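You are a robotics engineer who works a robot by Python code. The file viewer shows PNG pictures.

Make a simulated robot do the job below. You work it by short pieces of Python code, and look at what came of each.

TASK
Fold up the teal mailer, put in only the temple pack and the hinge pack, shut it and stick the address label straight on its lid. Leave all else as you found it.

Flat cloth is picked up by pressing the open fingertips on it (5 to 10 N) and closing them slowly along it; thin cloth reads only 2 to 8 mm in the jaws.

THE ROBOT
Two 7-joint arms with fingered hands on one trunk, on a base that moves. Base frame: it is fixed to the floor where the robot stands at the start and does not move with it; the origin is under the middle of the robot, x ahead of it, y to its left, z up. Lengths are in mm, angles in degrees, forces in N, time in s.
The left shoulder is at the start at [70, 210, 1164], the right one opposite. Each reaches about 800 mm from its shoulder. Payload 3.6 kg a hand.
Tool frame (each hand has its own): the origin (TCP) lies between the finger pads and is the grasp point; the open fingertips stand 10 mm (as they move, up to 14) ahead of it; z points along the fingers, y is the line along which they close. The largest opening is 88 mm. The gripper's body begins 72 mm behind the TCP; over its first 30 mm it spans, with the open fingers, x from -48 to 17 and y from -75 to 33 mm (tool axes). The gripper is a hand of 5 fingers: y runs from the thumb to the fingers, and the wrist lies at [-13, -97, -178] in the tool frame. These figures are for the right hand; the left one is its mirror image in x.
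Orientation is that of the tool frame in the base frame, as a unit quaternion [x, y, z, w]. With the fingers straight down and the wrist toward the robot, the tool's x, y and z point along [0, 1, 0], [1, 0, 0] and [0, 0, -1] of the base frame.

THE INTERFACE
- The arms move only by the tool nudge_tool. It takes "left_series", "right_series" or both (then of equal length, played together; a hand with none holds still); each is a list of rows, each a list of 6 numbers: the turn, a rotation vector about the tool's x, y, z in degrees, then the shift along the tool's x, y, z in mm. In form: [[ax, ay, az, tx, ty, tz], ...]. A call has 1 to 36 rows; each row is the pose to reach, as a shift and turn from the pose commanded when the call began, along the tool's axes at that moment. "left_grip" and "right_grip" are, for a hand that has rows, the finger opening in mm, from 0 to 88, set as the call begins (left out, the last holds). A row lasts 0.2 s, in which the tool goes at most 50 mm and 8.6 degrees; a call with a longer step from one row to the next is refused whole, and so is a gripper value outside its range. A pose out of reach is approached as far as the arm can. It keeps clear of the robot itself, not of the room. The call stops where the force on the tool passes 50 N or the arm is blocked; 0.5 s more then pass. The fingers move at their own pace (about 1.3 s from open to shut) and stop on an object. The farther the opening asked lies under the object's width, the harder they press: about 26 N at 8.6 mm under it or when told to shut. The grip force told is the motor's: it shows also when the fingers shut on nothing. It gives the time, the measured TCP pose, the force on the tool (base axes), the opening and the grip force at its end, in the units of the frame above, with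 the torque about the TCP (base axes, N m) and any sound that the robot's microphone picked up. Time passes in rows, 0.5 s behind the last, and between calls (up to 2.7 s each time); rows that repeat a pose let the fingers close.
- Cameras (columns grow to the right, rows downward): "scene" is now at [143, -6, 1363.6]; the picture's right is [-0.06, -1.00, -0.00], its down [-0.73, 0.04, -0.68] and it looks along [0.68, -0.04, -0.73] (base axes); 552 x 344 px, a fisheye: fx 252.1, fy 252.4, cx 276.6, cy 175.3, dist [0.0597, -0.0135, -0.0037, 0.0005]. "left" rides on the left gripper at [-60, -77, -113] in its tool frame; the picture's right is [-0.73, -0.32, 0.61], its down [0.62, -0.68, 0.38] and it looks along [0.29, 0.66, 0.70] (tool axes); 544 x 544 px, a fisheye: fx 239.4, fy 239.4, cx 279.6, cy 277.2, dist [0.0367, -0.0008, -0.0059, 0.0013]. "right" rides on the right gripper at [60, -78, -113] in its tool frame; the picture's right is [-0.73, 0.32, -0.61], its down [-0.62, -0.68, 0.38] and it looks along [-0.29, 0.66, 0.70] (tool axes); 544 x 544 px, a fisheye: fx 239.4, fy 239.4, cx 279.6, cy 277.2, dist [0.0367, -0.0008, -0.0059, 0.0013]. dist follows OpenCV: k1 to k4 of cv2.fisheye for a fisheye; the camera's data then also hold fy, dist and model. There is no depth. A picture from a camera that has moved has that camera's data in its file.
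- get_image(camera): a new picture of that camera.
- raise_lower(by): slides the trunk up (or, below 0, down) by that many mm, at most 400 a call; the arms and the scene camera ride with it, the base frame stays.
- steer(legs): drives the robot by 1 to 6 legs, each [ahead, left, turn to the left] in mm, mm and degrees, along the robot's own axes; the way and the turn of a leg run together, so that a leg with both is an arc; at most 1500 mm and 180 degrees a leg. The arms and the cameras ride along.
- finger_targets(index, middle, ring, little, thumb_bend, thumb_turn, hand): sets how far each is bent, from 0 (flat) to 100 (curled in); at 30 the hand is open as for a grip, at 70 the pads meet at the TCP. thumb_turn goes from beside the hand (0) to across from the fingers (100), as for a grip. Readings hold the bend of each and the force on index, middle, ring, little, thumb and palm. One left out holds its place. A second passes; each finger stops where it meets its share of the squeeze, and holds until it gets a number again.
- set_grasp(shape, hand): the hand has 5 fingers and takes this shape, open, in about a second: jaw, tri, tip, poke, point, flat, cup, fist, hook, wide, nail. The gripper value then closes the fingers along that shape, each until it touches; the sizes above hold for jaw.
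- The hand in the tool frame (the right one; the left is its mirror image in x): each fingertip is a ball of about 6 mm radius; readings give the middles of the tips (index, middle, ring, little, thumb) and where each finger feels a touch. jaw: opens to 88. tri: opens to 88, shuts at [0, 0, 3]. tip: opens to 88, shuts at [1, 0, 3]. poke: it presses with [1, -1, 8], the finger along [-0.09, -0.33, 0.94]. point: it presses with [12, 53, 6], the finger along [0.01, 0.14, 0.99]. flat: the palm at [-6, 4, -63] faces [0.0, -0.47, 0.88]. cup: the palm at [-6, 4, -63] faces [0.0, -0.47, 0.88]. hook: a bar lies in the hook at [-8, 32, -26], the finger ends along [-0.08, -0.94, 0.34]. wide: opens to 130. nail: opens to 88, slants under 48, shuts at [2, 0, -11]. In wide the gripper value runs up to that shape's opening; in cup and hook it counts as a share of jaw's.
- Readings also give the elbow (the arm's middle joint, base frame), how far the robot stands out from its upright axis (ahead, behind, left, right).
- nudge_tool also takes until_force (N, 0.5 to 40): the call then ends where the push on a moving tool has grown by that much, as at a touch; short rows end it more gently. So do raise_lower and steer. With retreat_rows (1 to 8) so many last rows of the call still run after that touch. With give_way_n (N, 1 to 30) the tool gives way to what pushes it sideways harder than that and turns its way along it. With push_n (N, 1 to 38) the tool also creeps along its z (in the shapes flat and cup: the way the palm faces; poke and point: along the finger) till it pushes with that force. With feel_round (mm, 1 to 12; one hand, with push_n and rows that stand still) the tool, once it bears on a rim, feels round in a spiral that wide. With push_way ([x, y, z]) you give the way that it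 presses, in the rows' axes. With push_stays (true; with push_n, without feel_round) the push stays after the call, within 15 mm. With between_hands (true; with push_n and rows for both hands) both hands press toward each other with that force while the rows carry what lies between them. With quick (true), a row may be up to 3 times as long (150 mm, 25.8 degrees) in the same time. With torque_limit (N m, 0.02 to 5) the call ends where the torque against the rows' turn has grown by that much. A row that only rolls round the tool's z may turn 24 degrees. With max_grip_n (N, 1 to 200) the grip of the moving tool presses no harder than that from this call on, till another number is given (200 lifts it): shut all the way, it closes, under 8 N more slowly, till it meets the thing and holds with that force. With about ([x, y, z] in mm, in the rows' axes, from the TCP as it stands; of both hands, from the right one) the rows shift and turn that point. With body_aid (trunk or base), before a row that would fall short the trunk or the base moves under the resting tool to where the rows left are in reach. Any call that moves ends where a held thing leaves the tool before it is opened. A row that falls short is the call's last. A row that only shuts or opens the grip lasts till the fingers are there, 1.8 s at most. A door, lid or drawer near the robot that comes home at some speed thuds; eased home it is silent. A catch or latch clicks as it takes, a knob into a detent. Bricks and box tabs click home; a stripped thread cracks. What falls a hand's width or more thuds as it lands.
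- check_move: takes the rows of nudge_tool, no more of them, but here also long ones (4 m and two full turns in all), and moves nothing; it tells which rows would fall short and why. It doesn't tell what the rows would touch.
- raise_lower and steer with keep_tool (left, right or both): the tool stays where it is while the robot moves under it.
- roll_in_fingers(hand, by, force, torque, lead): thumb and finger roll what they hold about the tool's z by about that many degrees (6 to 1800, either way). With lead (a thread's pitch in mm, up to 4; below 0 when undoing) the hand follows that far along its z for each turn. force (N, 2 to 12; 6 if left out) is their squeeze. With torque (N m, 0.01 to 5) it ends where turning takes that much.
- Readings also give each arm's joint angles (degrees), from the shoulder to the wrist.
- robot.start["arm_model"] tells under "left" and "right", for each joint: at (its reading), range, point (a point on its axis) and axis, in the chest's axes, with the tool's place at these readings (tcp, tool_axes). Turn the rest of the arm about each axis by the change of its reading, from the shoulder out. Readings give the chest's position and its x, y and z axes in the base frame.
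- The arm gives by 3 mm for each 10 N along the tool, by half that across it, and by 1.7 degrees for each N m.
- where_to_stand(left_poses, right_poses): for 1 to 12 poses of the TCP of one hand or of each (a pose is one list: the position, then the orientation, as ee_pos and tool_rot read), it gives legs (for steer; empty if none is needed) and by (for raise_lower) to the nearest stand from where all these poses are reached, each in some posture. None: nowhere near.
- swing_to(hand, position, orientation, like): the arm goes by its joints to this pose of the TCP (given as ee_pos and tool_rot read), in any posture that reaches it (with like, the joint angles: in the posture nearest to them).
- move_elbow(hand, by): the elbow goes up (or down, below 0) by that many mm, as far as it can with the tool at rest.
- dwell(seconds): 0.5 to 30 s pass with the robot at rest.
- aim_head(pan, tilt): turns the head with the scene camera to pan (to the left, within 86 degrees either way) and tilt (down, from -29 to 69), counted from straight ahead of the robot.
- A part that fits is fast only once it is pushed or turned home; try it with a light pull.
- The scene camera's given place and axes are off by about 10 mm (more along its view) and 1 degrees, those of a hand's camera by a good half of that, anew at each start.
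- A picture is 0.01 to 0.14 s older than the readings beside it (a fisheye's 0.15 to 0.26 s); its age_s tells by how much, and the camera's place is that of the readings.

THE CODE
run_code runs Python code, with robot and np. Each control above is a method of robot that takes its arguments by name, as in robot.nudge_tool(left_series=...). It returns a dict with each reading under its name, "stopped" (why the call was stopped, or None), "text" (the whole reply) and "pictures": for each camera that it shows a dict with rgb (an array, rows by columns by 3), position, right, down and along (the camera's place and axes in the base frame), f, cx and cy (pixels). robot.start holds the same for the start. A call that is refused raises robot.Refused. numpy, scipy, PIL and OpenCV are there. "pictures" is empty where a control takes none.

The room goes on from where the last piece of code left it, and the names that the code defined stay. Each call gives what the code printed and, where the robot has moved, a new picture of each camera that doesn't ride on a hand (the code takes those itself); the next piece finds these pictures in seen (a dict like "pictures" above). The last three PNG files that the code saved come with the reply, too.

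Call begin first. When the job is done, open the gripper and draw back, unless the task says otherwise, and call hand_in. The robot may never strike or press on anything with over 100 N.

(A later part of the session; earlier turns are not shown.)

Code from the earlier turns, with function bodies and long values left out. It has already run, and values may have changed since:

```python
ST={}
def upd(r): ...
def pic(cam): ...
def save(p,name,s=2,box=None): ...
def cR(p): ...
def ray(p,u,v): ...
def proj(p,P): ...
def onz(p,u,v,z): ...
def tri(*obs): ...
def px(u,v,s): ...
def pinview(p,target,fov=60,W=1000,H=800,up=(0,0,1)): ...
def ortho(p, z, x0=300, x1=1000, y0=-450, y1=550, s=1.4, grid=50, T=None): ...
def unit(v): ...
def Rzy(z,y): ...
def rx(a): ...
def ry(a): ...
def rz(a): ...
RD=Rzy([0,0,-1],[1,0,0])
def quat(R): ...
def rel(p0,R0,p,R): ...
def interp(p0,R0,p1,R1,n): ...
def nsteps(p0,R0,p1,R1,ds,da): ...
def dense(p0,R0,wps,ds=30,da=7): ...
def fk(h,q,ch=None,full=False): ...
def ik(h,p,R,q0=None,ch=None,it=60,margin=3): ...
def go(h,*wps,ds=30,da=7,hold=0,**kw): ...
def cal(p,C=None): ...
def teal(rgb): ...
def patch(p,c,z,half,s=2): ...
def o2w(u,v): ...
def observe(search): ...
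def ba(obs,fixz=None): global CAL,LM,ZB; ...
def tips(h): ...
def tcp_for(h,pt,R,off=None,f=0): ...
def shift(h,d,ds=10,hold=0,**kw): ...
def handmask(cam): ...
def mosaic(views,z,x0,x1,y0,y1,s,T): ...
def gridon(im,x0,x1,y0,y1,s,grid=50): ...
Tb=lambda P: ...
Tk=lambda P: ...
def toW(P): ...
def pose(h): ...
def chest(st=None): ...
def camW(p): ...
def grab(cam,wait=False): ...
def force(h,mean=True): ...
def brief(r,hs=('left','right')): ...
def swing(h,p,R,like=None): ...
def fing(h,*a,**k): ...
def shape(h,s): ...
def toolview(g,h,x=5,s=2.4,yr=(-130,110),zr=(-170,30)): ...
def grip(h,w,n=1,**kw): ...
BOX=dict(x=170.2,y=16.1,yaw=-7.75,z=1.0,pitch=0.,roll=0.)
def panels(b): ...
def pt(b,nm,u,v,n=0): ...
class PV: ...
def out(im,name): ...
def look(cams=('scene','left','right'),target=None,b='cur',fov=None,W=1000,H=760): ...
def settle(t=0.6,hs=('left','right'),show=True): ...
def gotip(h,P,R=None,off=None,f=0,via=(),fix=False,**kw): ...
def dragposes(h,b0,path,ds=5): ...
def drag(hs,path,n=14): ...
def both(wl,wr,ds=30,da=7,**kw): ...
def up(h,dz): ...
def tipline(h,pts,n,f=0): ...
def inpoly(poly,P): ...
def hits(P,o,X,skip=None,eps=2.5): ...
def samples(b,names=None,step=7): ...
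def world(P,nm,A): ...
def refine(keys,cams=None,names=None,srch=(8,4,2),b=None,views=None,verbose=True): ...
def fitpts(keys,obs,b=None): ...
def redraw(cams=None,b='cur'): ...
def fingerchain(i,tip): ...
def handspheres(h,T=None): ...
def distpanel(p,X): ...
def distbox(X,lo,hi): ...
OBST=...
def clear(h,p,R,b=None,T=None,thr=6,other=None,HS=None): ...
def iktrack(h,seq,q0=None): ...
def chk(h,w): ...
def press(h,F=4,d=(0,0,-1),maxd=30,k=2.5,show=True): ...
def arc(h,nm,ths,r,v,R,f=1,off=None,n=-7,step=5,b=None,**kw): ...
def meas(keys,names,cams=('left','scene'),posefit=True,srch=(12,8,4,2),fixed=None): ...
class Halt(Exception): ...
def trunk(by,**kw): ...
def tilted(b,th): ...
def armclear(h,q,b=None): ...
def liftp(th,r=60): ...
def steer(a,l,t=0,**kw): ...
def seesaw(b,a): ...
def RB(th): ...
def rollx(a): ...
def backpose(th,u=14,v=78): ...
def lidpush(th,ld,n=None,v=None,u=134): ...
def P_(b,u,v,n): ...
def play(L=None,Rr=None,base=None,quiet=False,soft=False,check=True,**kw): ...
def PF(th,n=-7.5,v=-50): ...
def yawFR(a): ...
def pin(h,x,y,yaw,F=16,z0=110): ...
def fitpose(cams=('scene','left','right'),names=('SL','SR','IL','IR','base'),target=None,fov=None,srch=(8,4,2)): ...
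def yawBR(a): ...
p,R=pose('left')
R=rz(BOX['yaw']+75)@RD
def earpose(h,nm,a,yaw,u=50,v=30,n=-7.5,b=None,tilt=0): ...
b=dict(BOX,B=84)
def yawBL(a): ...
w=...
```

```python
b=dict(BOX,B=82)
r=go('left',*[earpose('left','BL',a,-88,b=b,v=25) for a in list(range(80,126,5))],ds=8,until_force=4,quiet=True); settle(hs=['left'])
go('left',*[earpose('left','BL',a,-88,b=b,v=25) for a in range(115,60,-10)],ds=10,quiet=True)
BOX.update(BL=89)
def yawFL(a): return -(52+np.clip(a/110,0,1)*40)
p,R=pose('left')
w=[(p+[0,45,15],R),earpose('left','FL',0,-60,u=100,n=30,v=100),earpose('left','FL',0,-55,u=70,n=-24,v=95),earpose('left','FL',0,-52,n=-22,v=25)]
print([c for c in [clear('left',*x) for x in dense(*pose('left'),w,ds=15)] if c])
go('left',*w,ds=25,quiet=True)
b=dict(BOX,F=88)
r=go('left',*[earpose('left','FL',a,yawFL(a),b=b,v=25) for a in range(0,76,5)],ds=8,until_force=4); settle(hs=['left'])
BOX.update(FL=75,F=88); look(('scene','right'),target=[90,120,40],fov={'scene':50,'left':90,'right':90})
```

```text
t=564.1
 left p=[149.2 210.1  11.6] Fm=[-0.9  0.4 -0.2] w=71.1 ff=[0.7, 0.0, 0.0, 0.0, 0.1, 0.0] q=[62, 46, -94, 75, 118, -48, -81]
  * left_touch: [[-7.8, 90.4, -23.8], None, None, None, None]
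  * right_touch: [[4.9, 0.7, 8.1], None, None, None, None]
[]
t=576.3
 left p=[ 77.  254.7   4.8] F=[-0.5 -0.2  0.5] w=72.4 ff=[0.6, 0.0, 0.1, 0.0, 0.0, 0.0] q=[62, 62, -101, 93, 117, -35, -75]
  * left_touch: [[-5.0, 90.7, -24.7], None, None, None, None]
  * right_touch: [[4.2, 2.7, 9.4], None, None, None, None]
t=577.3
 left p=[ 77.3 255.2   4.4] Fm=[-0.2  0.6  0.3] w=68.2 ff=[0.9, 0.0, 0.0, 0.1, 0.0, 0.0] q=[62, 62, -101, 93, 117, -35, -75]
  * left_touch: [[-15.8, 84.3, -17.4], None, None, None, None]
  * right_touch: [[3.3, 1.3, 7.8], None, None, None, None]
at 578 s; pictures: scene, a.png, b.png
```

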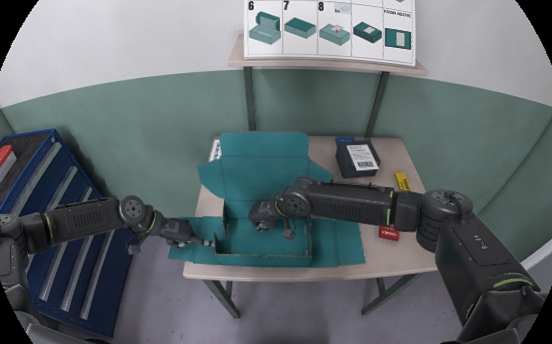

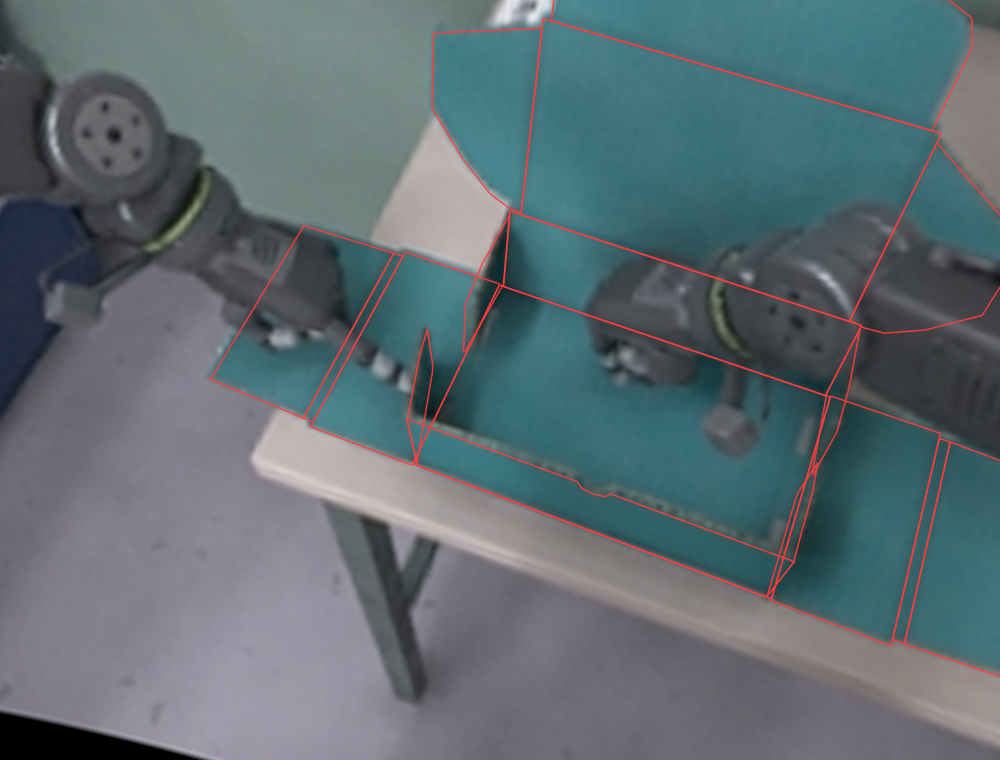

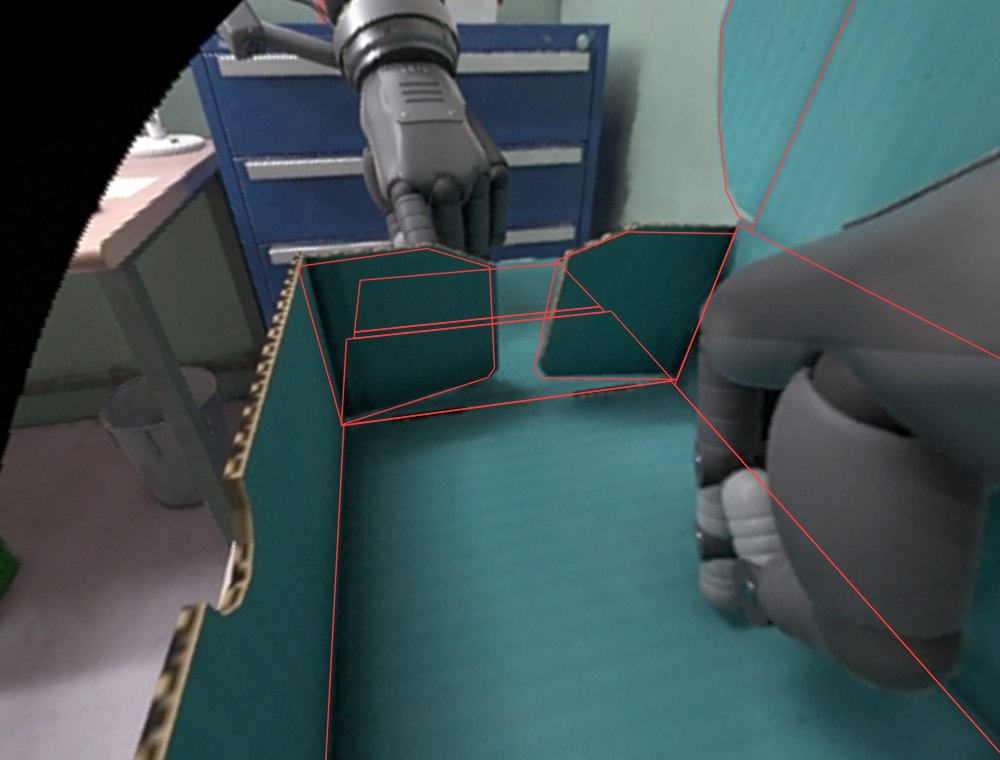

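```python
b=dict(BOX,F=85)
r=go('left',*[earpose('left','FL',a,yawFL(a),b=b,v=25) for a in list(range(80,121,5))+[123]],ds=8,until_force=4,quiet=True); settle(hs=['left'])
go('left',*[earpose('left','FL',a,yawFL(a),b=b,v=25) for a in range(115,60,-10)],ds=10,quiet=True)
p,R=pose('left'); go('left',(p+[0,40,30],R),(np.array([80,290,140.]),rz(-80)@RD),quiet=True)
shift('right',[-6,0,14],ds=5,quiet=True)
p,R=pose('right'); go('right',(p+[-30,0,30],R),(np.array([70,-60,150.]),rz(70)@RD),quiet=True)
BOX.update(FL=89,F=85); fitpose(target=[100,50,50]); refine('B',srch=(6,3,2),names=['tuck','WL','WR']); refine('F',srch=(5,2),names=['F']); refine('FL BL FR BR',srch=(6,3,2),names=['FL','BL','FR','BR']); redraw(('scene','left','right'))
```

```text
t=582.7
 left p=[ 96.8 210.6  12.1] Fm=[0.5 0.5 0.2] w=69.7 ff=[0.5, 0.0, 0.0, 0.1, 0.0, 0.1] q=[65, 53, -101, 88, 118, -43, -81]
  * left_touch: [[-4.1, 87.9, -21.8], None, None, None, None]
  * right_touch: [[4.3, 3.0, 9.2], None, None, None, None]
{'x': 105.0, 'y': 38.6, 'yaw': -1.2} n [235, 194, 175] med 0.61
{'B': 81.1} n [119, 97, 102] med 0.7
{'F': 84.6} n [74, 58, 27] med 0.48
{'FL': 91.6, 'BL': 96.2, 'FR': 86.1, 'BR': 85.4} n [88, 107, 90] med 0.58
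at 592 s; pictures: scene, a.png, b.png, c.png
```

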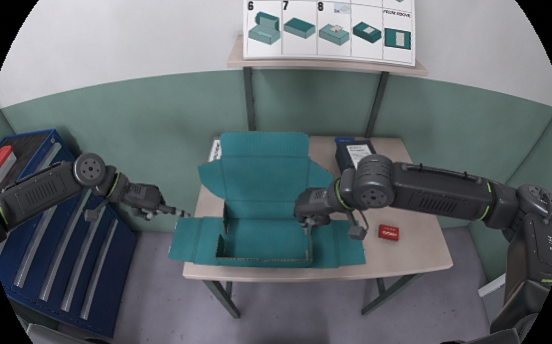

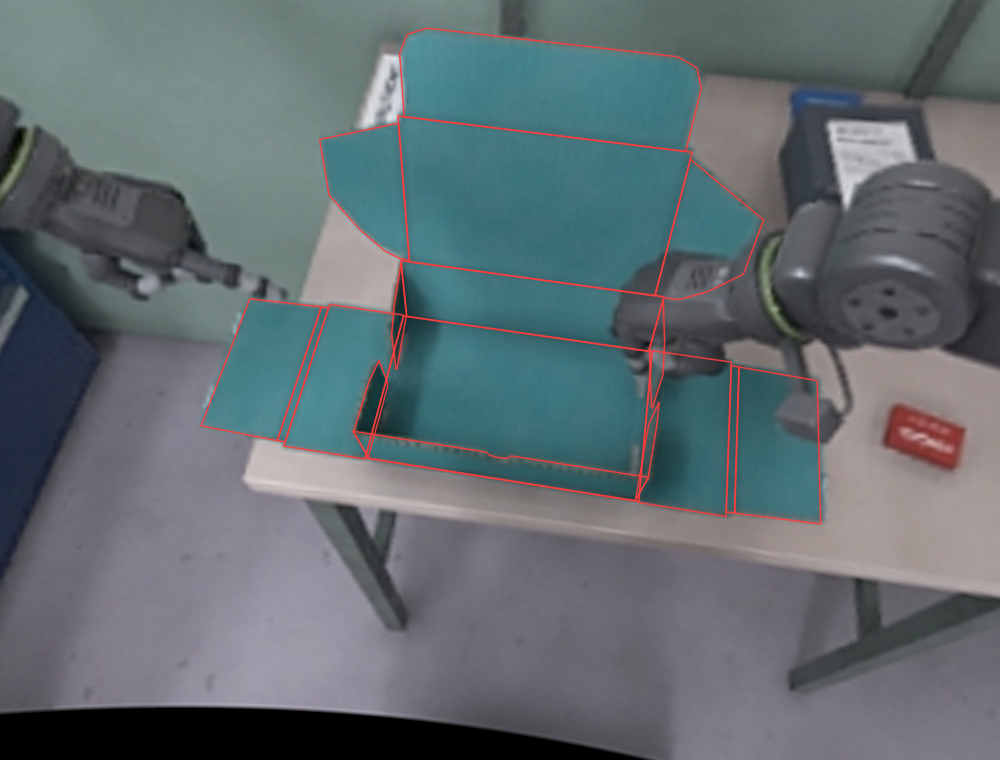

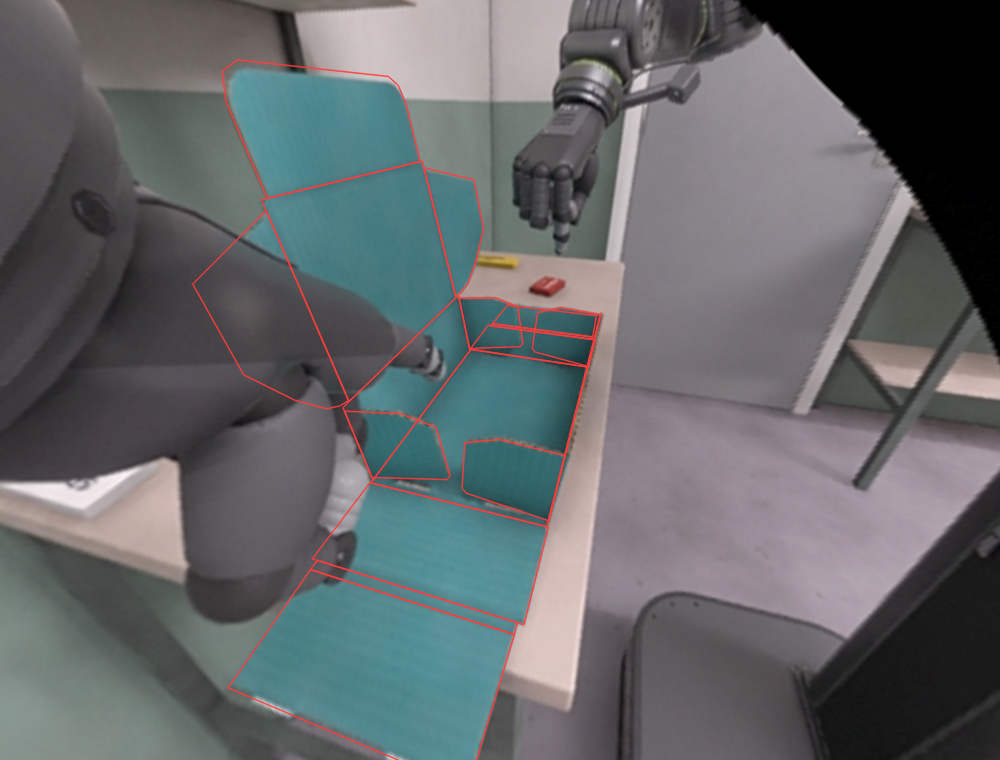

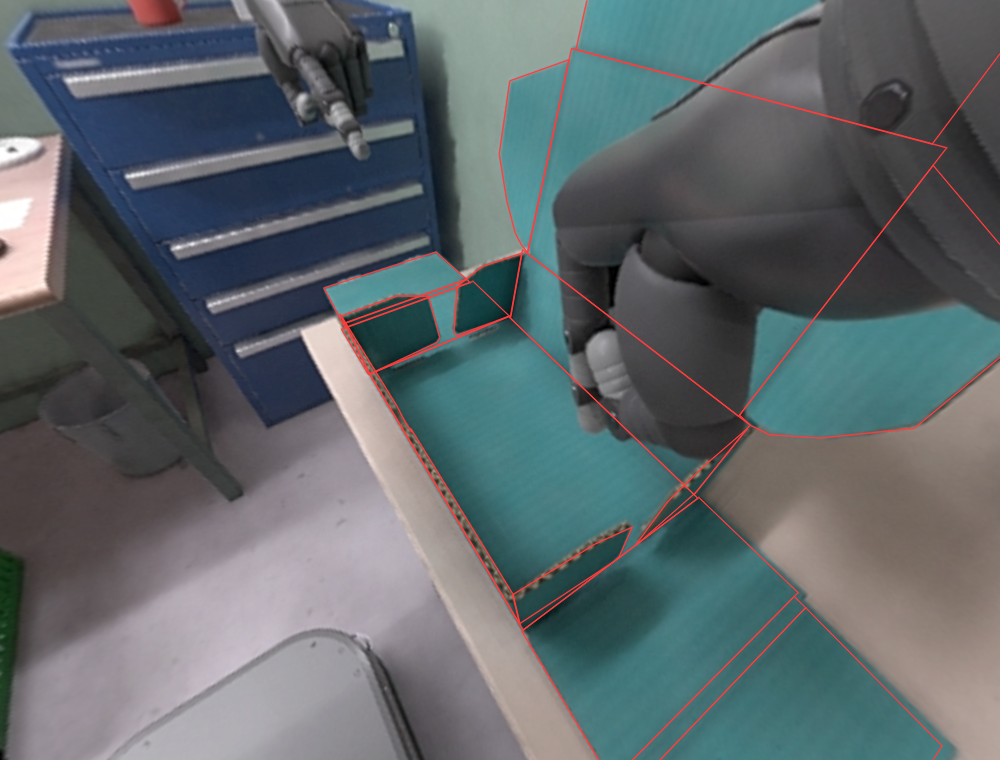

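```python
def pathclear(h,w,b=None,thr=4):
    o=[c for c in [clear(h,*x,b,thr=thr) for x in dense(*pose(h),w,ds=12)] if c]; print(h,'path:',o[:2],'...' if len(o)>4 else '',o[2:][-2:]); return o
R=rz(62)@RD
def T_(h,P,R,f=0): return (tcp_for(h,P,R,f=f),R)
w=[T_('right',pt(BOX,'BL',58,50,30)+[0,0,60],R),T_('right',pt(BOX,'BL',58,48,25),R),T_('right',pt(BOX,'BL',58,48,9),R)]
pathclear('right',w)
go('right',*w[:2],quiet=True); go('right',T_('right',pt(dict(BOX,BL=86),'BL',58,48,7.5),R),ds=3,quiet=True); settle(show=False)
go('right',w[1],w[0],ds=15,quiet=True)
R=rz(55)@RD
w=[T_('right',pt(BOX,'F',62,-40,-30)+[0,0,55],R),T_('right',pt(BOX,'F',62,-40,-22),R)]
pathclear('right',w)
go('right',*w,quiet=True); go('right',T_('right',pt(dict(BOX,F=90.5),'F',62,-40,-7.5),R),ds=3,quiet=True); settle(show=False)
go('right',w[1],w[0],(np.array([40,-60,150.]),rz(70)@RD),ds=20,quiet=True)
BOX.update(F=90,BL=88); fitpose(target=[100,50,50]); refine('F',srch=(5,2),names=['F']); refine('FL BL FR BR',srch=(6,3,2),names=['FL','BL','FR','BR']); redraw(('left','right'))
```

```text
right path: [['BL/idx2:0', 'BL/mid1:2'], ['BL/idx2:-6', 'BL/mid2:3']]  []
right path: []  []
{'x': 104.9, 'y': 37.1, 'yaw': -1.1} n [202, 200, 224] med 0.72
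{'F': 91.0} n [71, 50, 63] med 0.5
{'FL': 89.2, 'BL': 82.8, 'FR': 89.1, 'BR': 88.1} n [70, 104, 84] med 0.5
at 608 s; pictures: scene, c.png, a.png, b.png
```

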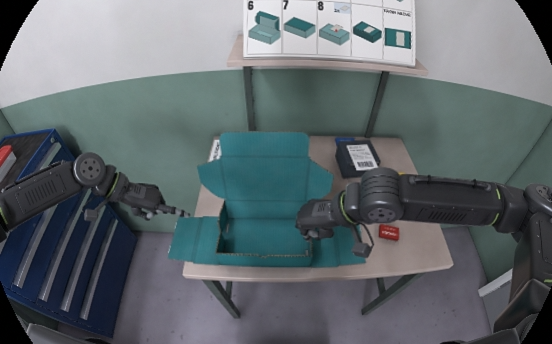

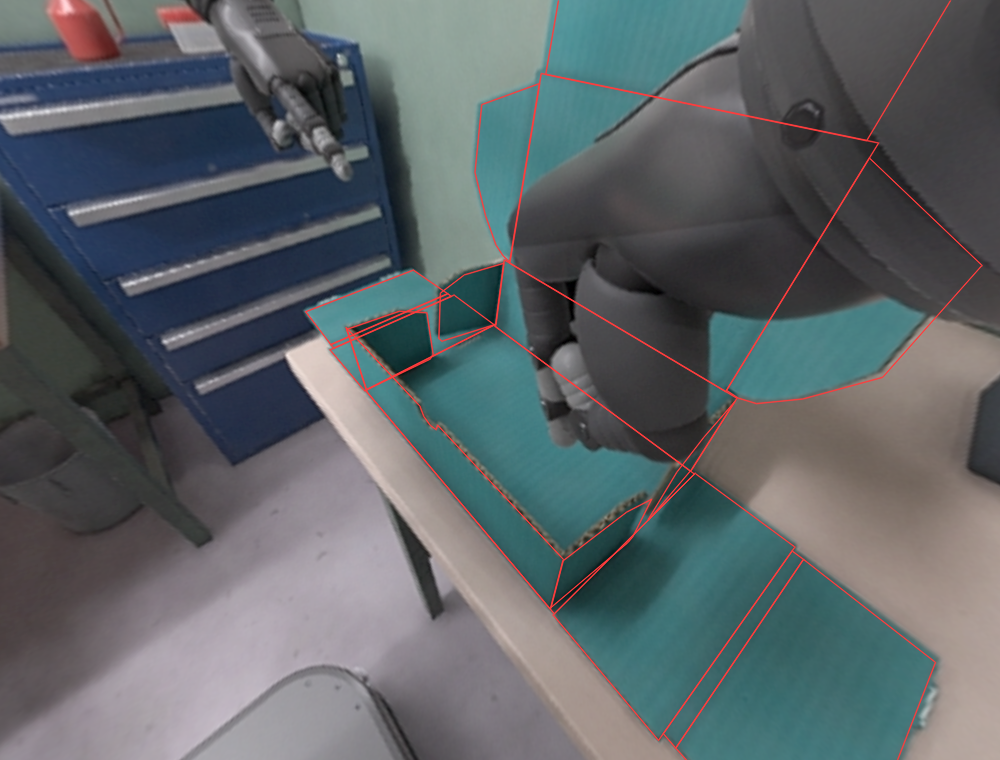

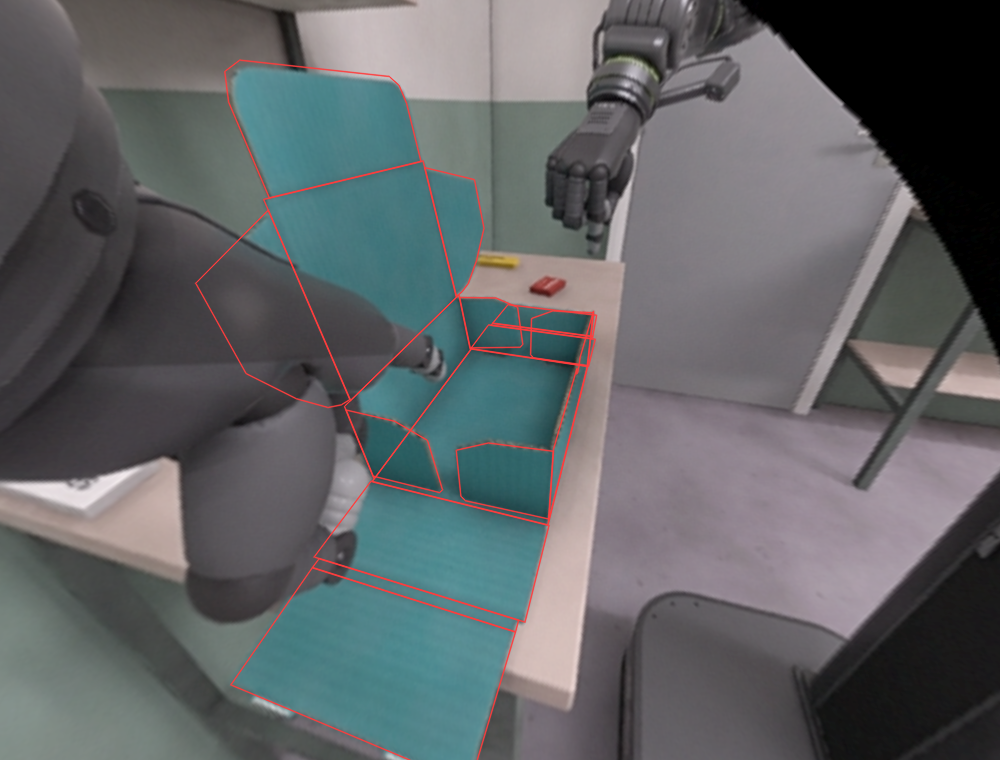

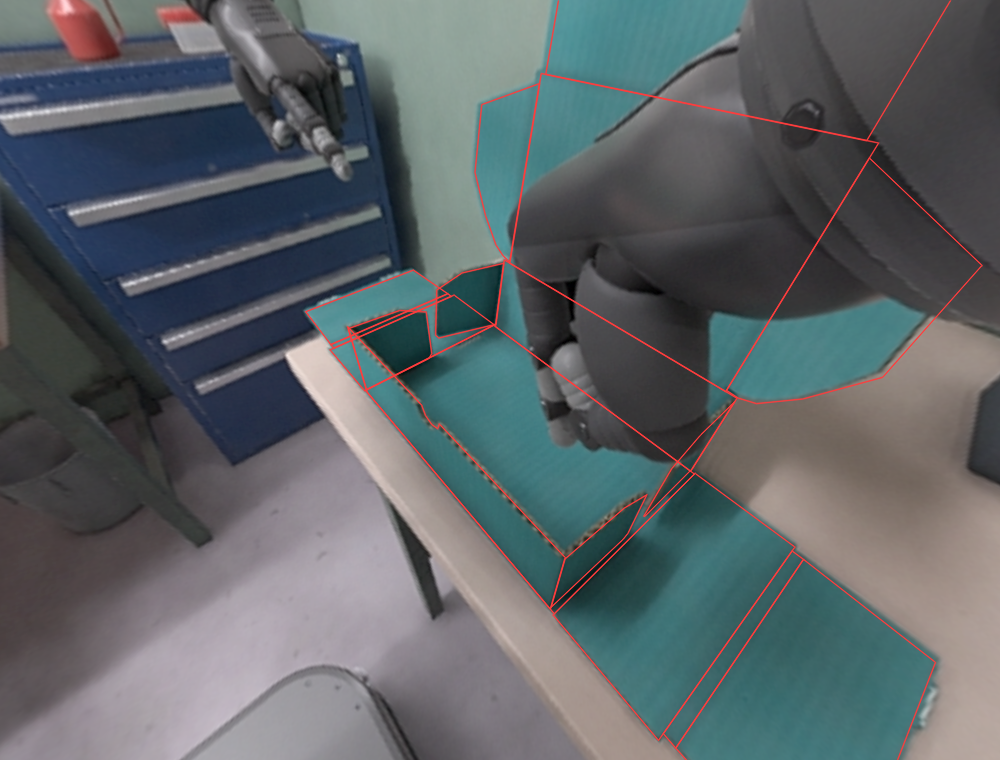

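```python
R=rz(-84)@RD
w=[T_('left',pt(BOX,'WL',100,95,20),R),T_('left',pt(BOX,'WL',95,95,-22),R),T_('left',pt(BOX,'WL',48,95,-22),R)]
pathclear('left',w)
go('left',*w,quiet=True); go('left',T_('left',pt(dict(BOX,B=88.5),'WL',48,95,-8),R),ds=4,quiet=True); settle(show=False)
p,R=pose('left'); go('left',(p+[10,0,0],R),(p+[10,60,0],R),(np.array([80,330,110.]),rz(-85)@RD),ds=15,quiet=True)
BOX.update(B=88); fitpose(target=[100,50,70]); refine('B',srch=(6,3,2),names=['tuck','WL','WR','BL','BR']); redraw(('left','right'))
```

```text
left path: []  []
{'x': 104.1, 'y': 36.1, 'yaw': -1.0} n [201, 163, 217] med 0.52
{'B': 89.5} n [165, 134, 134] med 0.56
at 617 s; pictures: scene, c.png, a.png, b.png
```

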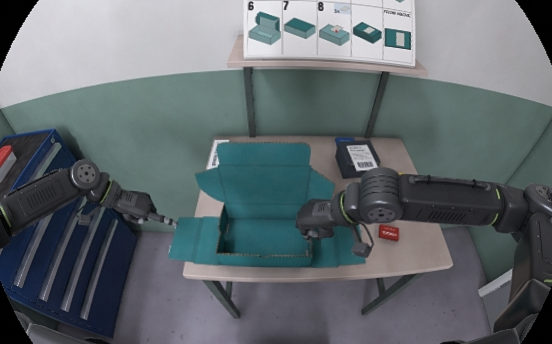

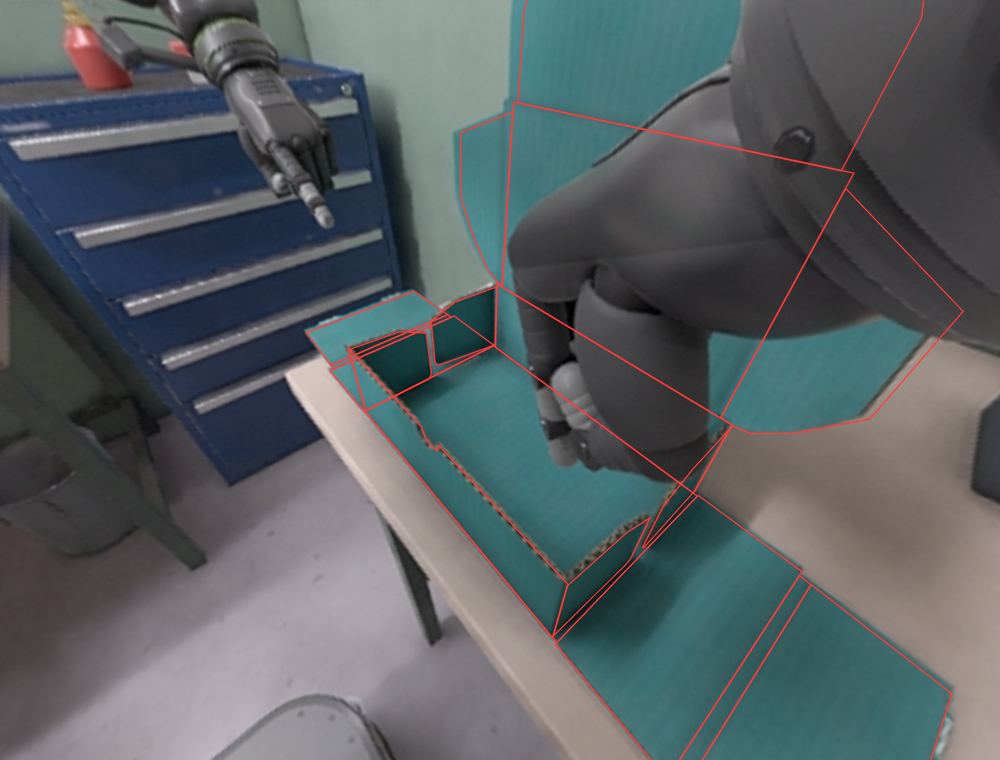

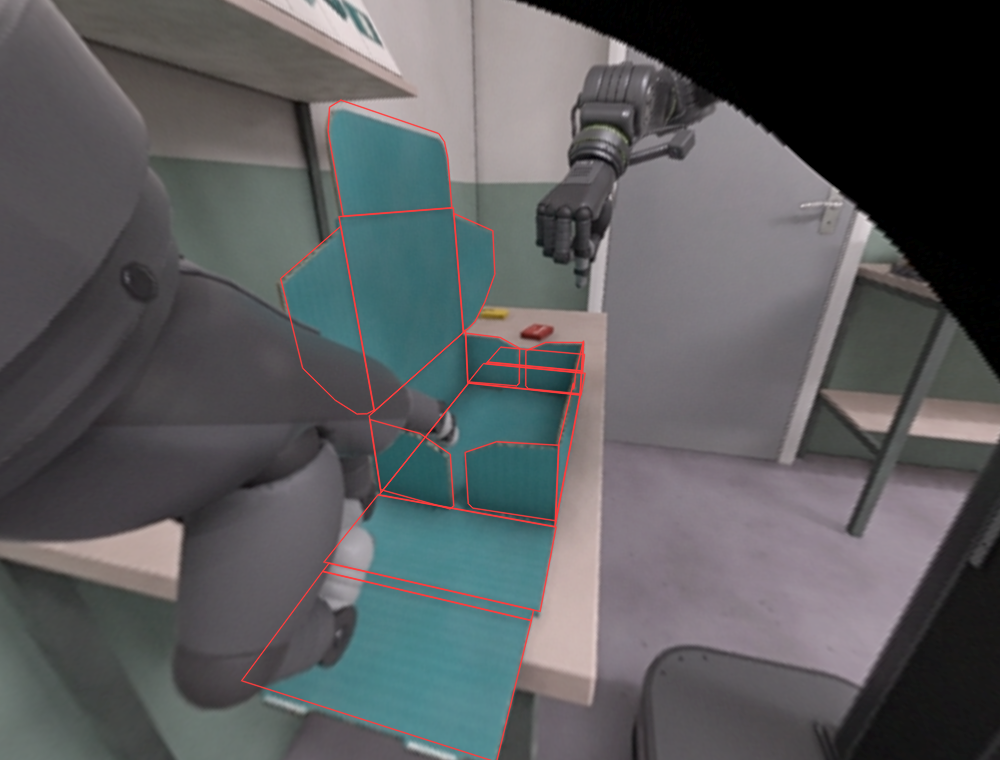

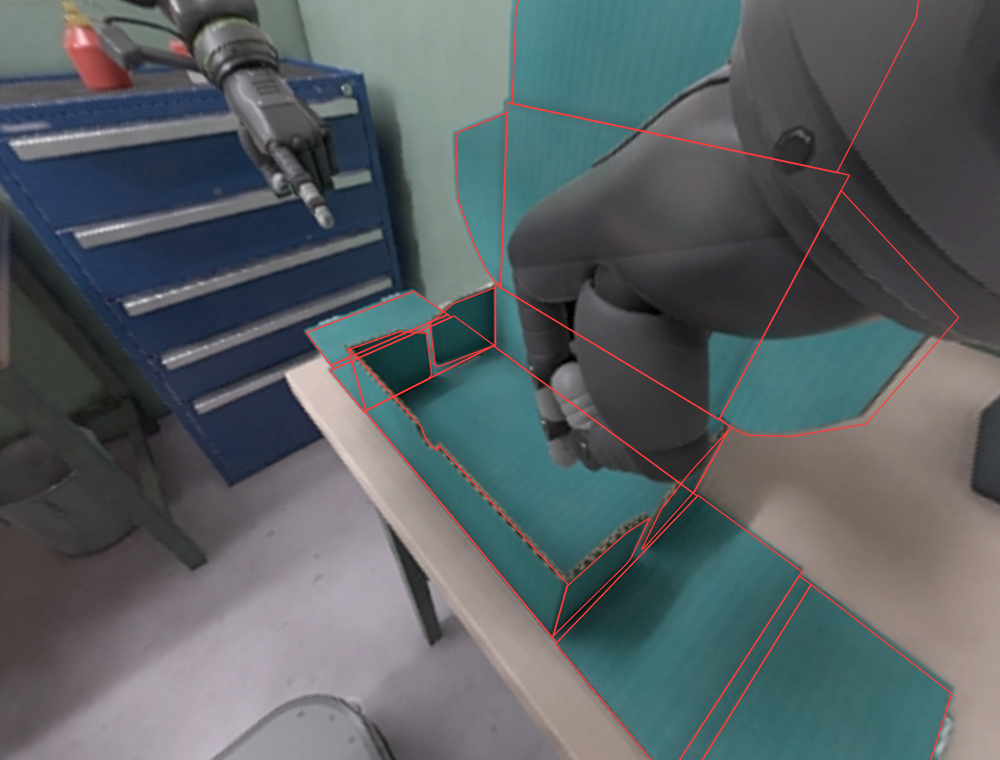

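```python
pin('right',-8,-30,62,F=14,z0=105)
def sidepose(h,S,phi,u=52,x=-12,n=-7.5,tilt=0,yaw=80,off=None,split=0.5):
    s='L' if h=='left' else 'R'; sg=-1 if h=='left' else 1
    b=dict(BOX,**{'S'+s:S,'R'+s:phi*split,'I'+s:phi*(1-split)}); R=rz(b['yaw']+sg*yaw)@ry(tilt)@RD
    off=np.array(ST[h+'_fingertips'][0]) if off is None else off
    return (pt(b,'I'+s,u,x,n)-R@off,R),b
x0,_=sidepose('left',0,0,u=56,n=-28,tilt=-10); x00,_=sidepose('left',0,0,u=92,n=-28,tilt=-10); x000,_=sidepose('left',0,0,u=95,n=40,tilt=-10)
w=[x000,x00,x0]; pathclear('left',w)
def tl1(S): return -10+np.clip((S-30)/60,0,1)*10
for S,phi in((0,0),(15,3),(30,4),(60,4),(90,4),(90,40),(90,70),(90,100),(90,115)):
    x,b=sidepose('left',S,phi,tilt=tl1(S)+phi*0.25); q,e,ea=ik('left',*x)
    print(S,phi,clear('left',*x,b,other=pose('right')),np.round(q),round(e),armclear('left',q,b))
```

```text
pin path []
right pressing 11.5 tip [94.7   7.53  8.09] [12.3, 0.0, 0.0, 0.0, 0.0, 0.0]
left path: []  []
0 0 ['IL/idx2:-7'] [  28.   51.  -48.   55.  119.  -67. -109.] 0 ('IL', 164)
15 3 ['IL/idx2:-2'] [  29.   58.  -51.   66.  121.  -65. -102.] 0 ('IL', 164)
30 4 ['IL/idx3:0'] [ 32.  63. -54.  75. 122. -62. -96.] 0 ('IL', 166)
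60 4 ['IL/idx3:0'] [ 46.  69. -69.  93. 116. -54. -77.] 0 ('IL', 171)
90 4 ['IL/idx3:1'] [ 58.  66. -78. 105. 103. -52. -55.] 0 ('WL', 138)
90 40 ['IL/idx3:0'] [ 68.  60. -87. 109.  90. -56. -38.] 0 ('WL', 114)
90 70 ['IL/idx3:0'] [ 73.  53. -94. 108.  83. -59. -27.] 0 ('tuck', 82)
90 100 ['IL/idx3:0'] [  76.   47. -101.  106.   79.  -62.  -20.] 0 ('tuck', 54)
90 115 ['RL/mid1:5', 'IL/idx3:0', 'IL/mid1:5'] [  78.   44. -104.  104.   78.  -63.  -18.] 0 ('tuck', 45)
at 624 s; pictures: scene
```

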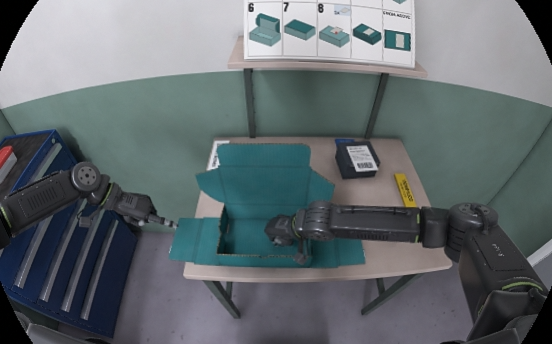

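```python
import inspect
print(BOX)
print([ (np.round(a[0],1)) for a in (x000,x00,x0)])
print(pose('left')[0],pose('right')[0])
```

```text
{'x': 104.13511076670402, 'y': 36.08785417383539, 'yaw': -1.0116297904604272, 'z': 1, 'pitch': 0, 'roll': 0.0, 'F': 91.04732823085949, 'B': 89.46063960002472, 'FL': 89.18269284850335, 'FR': 89.11423529343318, 'BL': 82.78503342934026, 'BR': 88.11686390201801, 'lid': -2, 'tuck': 0.0, 'WL': 0.0, 'WR': 26.13292791820144, 'SL': 0.0, 'SR': 0.0, 'RL': 0.0, 'RR': 0.0, 'IL': 0.0, 'IR': 0.0}
[array([ 96.1, 406.1,   5.9]), array([ 96.1, 403.1, -62.1]), array([ 95.4, 367.2, -62.1])]
[ 77.68 328.6  111.2 ] [96.96  7.07 10.2 ]
at 624 s; pictures: none, as the robot has not moved
```

```python
look(target=[110,150,20])
print(ST['left_fingertips'][0], tips('left')[0])
for a in (x000,x00,x0): print(np.round(a[0]+a[1]@np.array(ST['left_fingertips'][0]),1), np.round(a[1],2).tolist())
print(OBST)
```

```text
[-10.7, 80.4, -21.5] [ 74.49 247.54 132.67]
[ 97.3 330.   41. ] [[0.99, 0.15, 0.03], [0.16, -0.97, -0.17], [0.0, 0.17, -0.98]]
[ 97.3 327.  -27. ] [[0.99, 0.15, 0.03], [0.16, -0.97, -0.17], [0.0, 0.17, -0.98]]
[ 96.6 291.  -27. ] [[0.99, 0.15, 0.03], [0.16, -0.97, -0.17], [0.0, 0.17, -0.98]]
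{'table': ([0, -510, -28], [558, 256, 0]), 'white': ([366, 186, 0], [530, 250, 16]), 'disp': ([333, -335, 0], [480, -203, 72]), 'hinge': ([92, -360, 0], [152, -285, 14]), 'temple': ([198, -445, 0], [355, -400, 14]), 'shelf': ([425, -440, 380], [570, 180, 410])}
at 624 s; pictures: a.png, b.png, c.png
```

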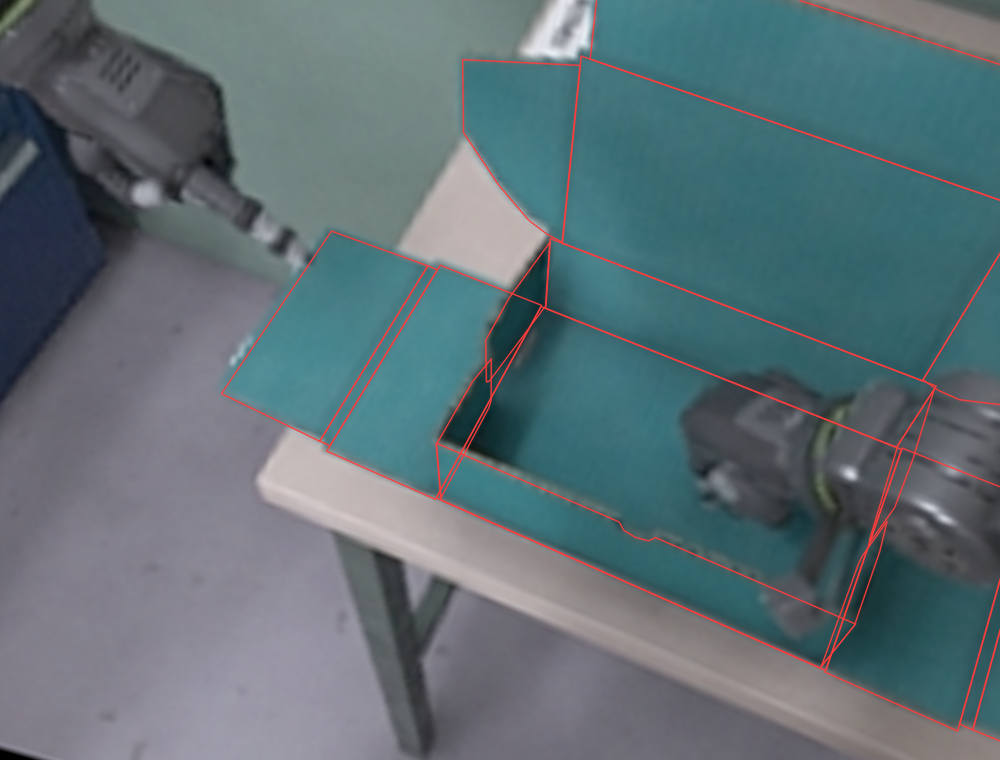

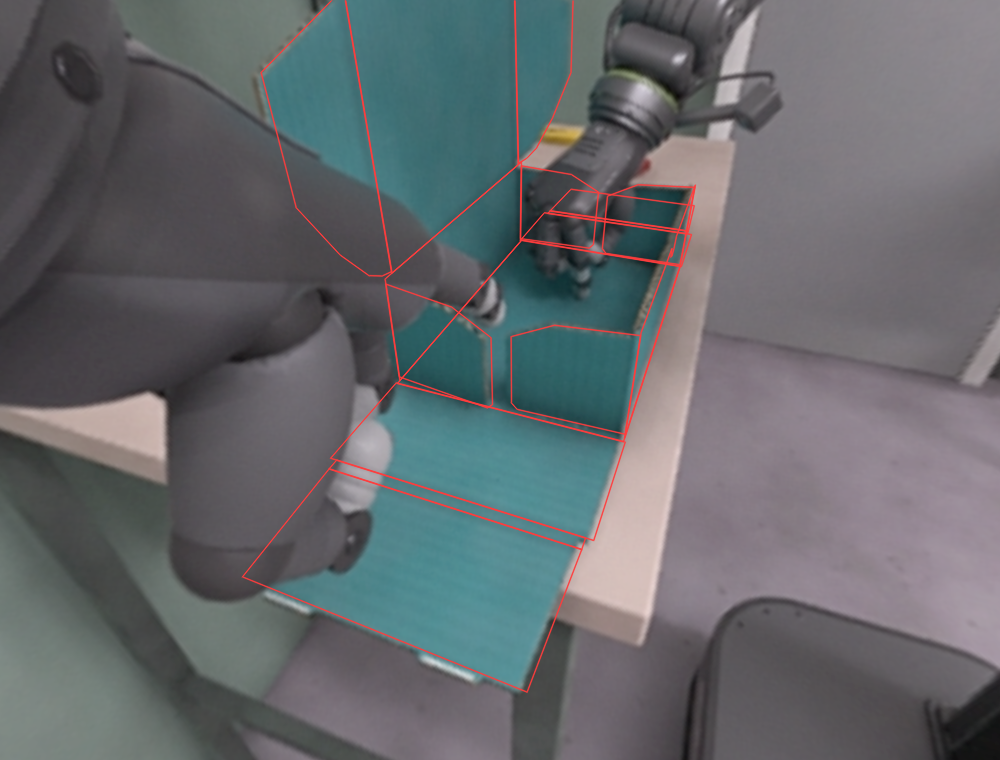

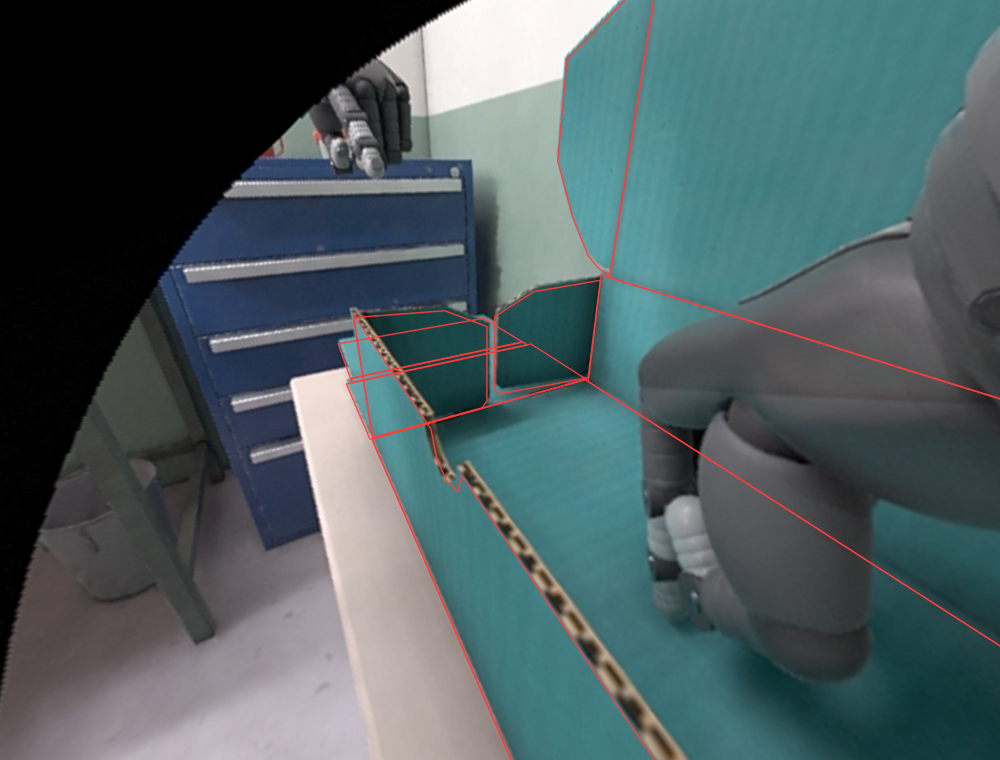

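```python
go('left',x000,x00,x0,quiet=True)
print(tips('left')[0]); settle()
w=[sidepose('left',S,4,tilt=tl1(S)+1)[0] for S in np.arange(0,46,5)]
for (p,R) in w[::3]: print(np.round(p,1))
r=go('left',*w,until_force=8)
settle()
BOX.update(SL=45,RL=2,IL=2)
look(target=[110,170,40])
```

```text
[ 96.58 293.35 -27.5 ]
t=627.9
 left p=[ 95.1 369.4 -62.5] Fm=[ 0.3 -0.2  0. ] w=69.7 ff=[0.0, 0.1, 0.0, 0.1, 0.0, 0.0] q=[42, 50, -80, 46, 144, -62, -121]
 right p=[96.3  6.5 10.6] Fm=[-0.1 -1.9 14. ] w=0.1 ff=[13.2, 0.0, 0.0, 0.0, 0.0, 0.0] q=[57, 32, -96, 98, 45, -36, 19]
  * right_touch: [[4.4, 3.6, 9.0], None, None, None, None]
[ 95.3 364.1 -36.4]
[ 95.2 360.6  -2. ]
[ 95.  348.2  30.3]
[ 94.4 329.3  61.7]
t=633.9
 left p=[ 96.9 327.7  61.2] F=[-0.4 -0.4 -0.5] w=64.4 ff=[0.6, 0.0, 0.1, 0.0, 0.0, 0.0] q=[52, 69, -80, 85, 129, -53, -92]
  * left_touch: [[-6.1, 71.8, -28.7], None, None, None, None]
  * right_touch: [[3.8, 0.9, 7.7], None, None, None, None]
t=634.5
 left p=[ 96.6 327.6  61.1] Fm=[ 0.   0.8 -0.5] w=72.4 ff=[1.1, 0.1, 0.1, 0.0, 0.0, 0.0] q=[52, 69, -80, 85, 129, -53, -92]
 right p=[96.   6.6 10.7] Fm=[-0.6 -1.9 13.6] w=0.1 ff=[13.7, 0.1, 0.0, 0.0, 0.1, 0.1] q=[57, 32, -96, 98, 45, -36, 19]
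  * left_touch: [[-16.4, 91.5, -25.9], None, None, None, None]
  * right_touch: [[4.5, 1.9, 9.0], None, None, None, None]
at 635 s; pictures: scene, a.png, b.png, c.png
```

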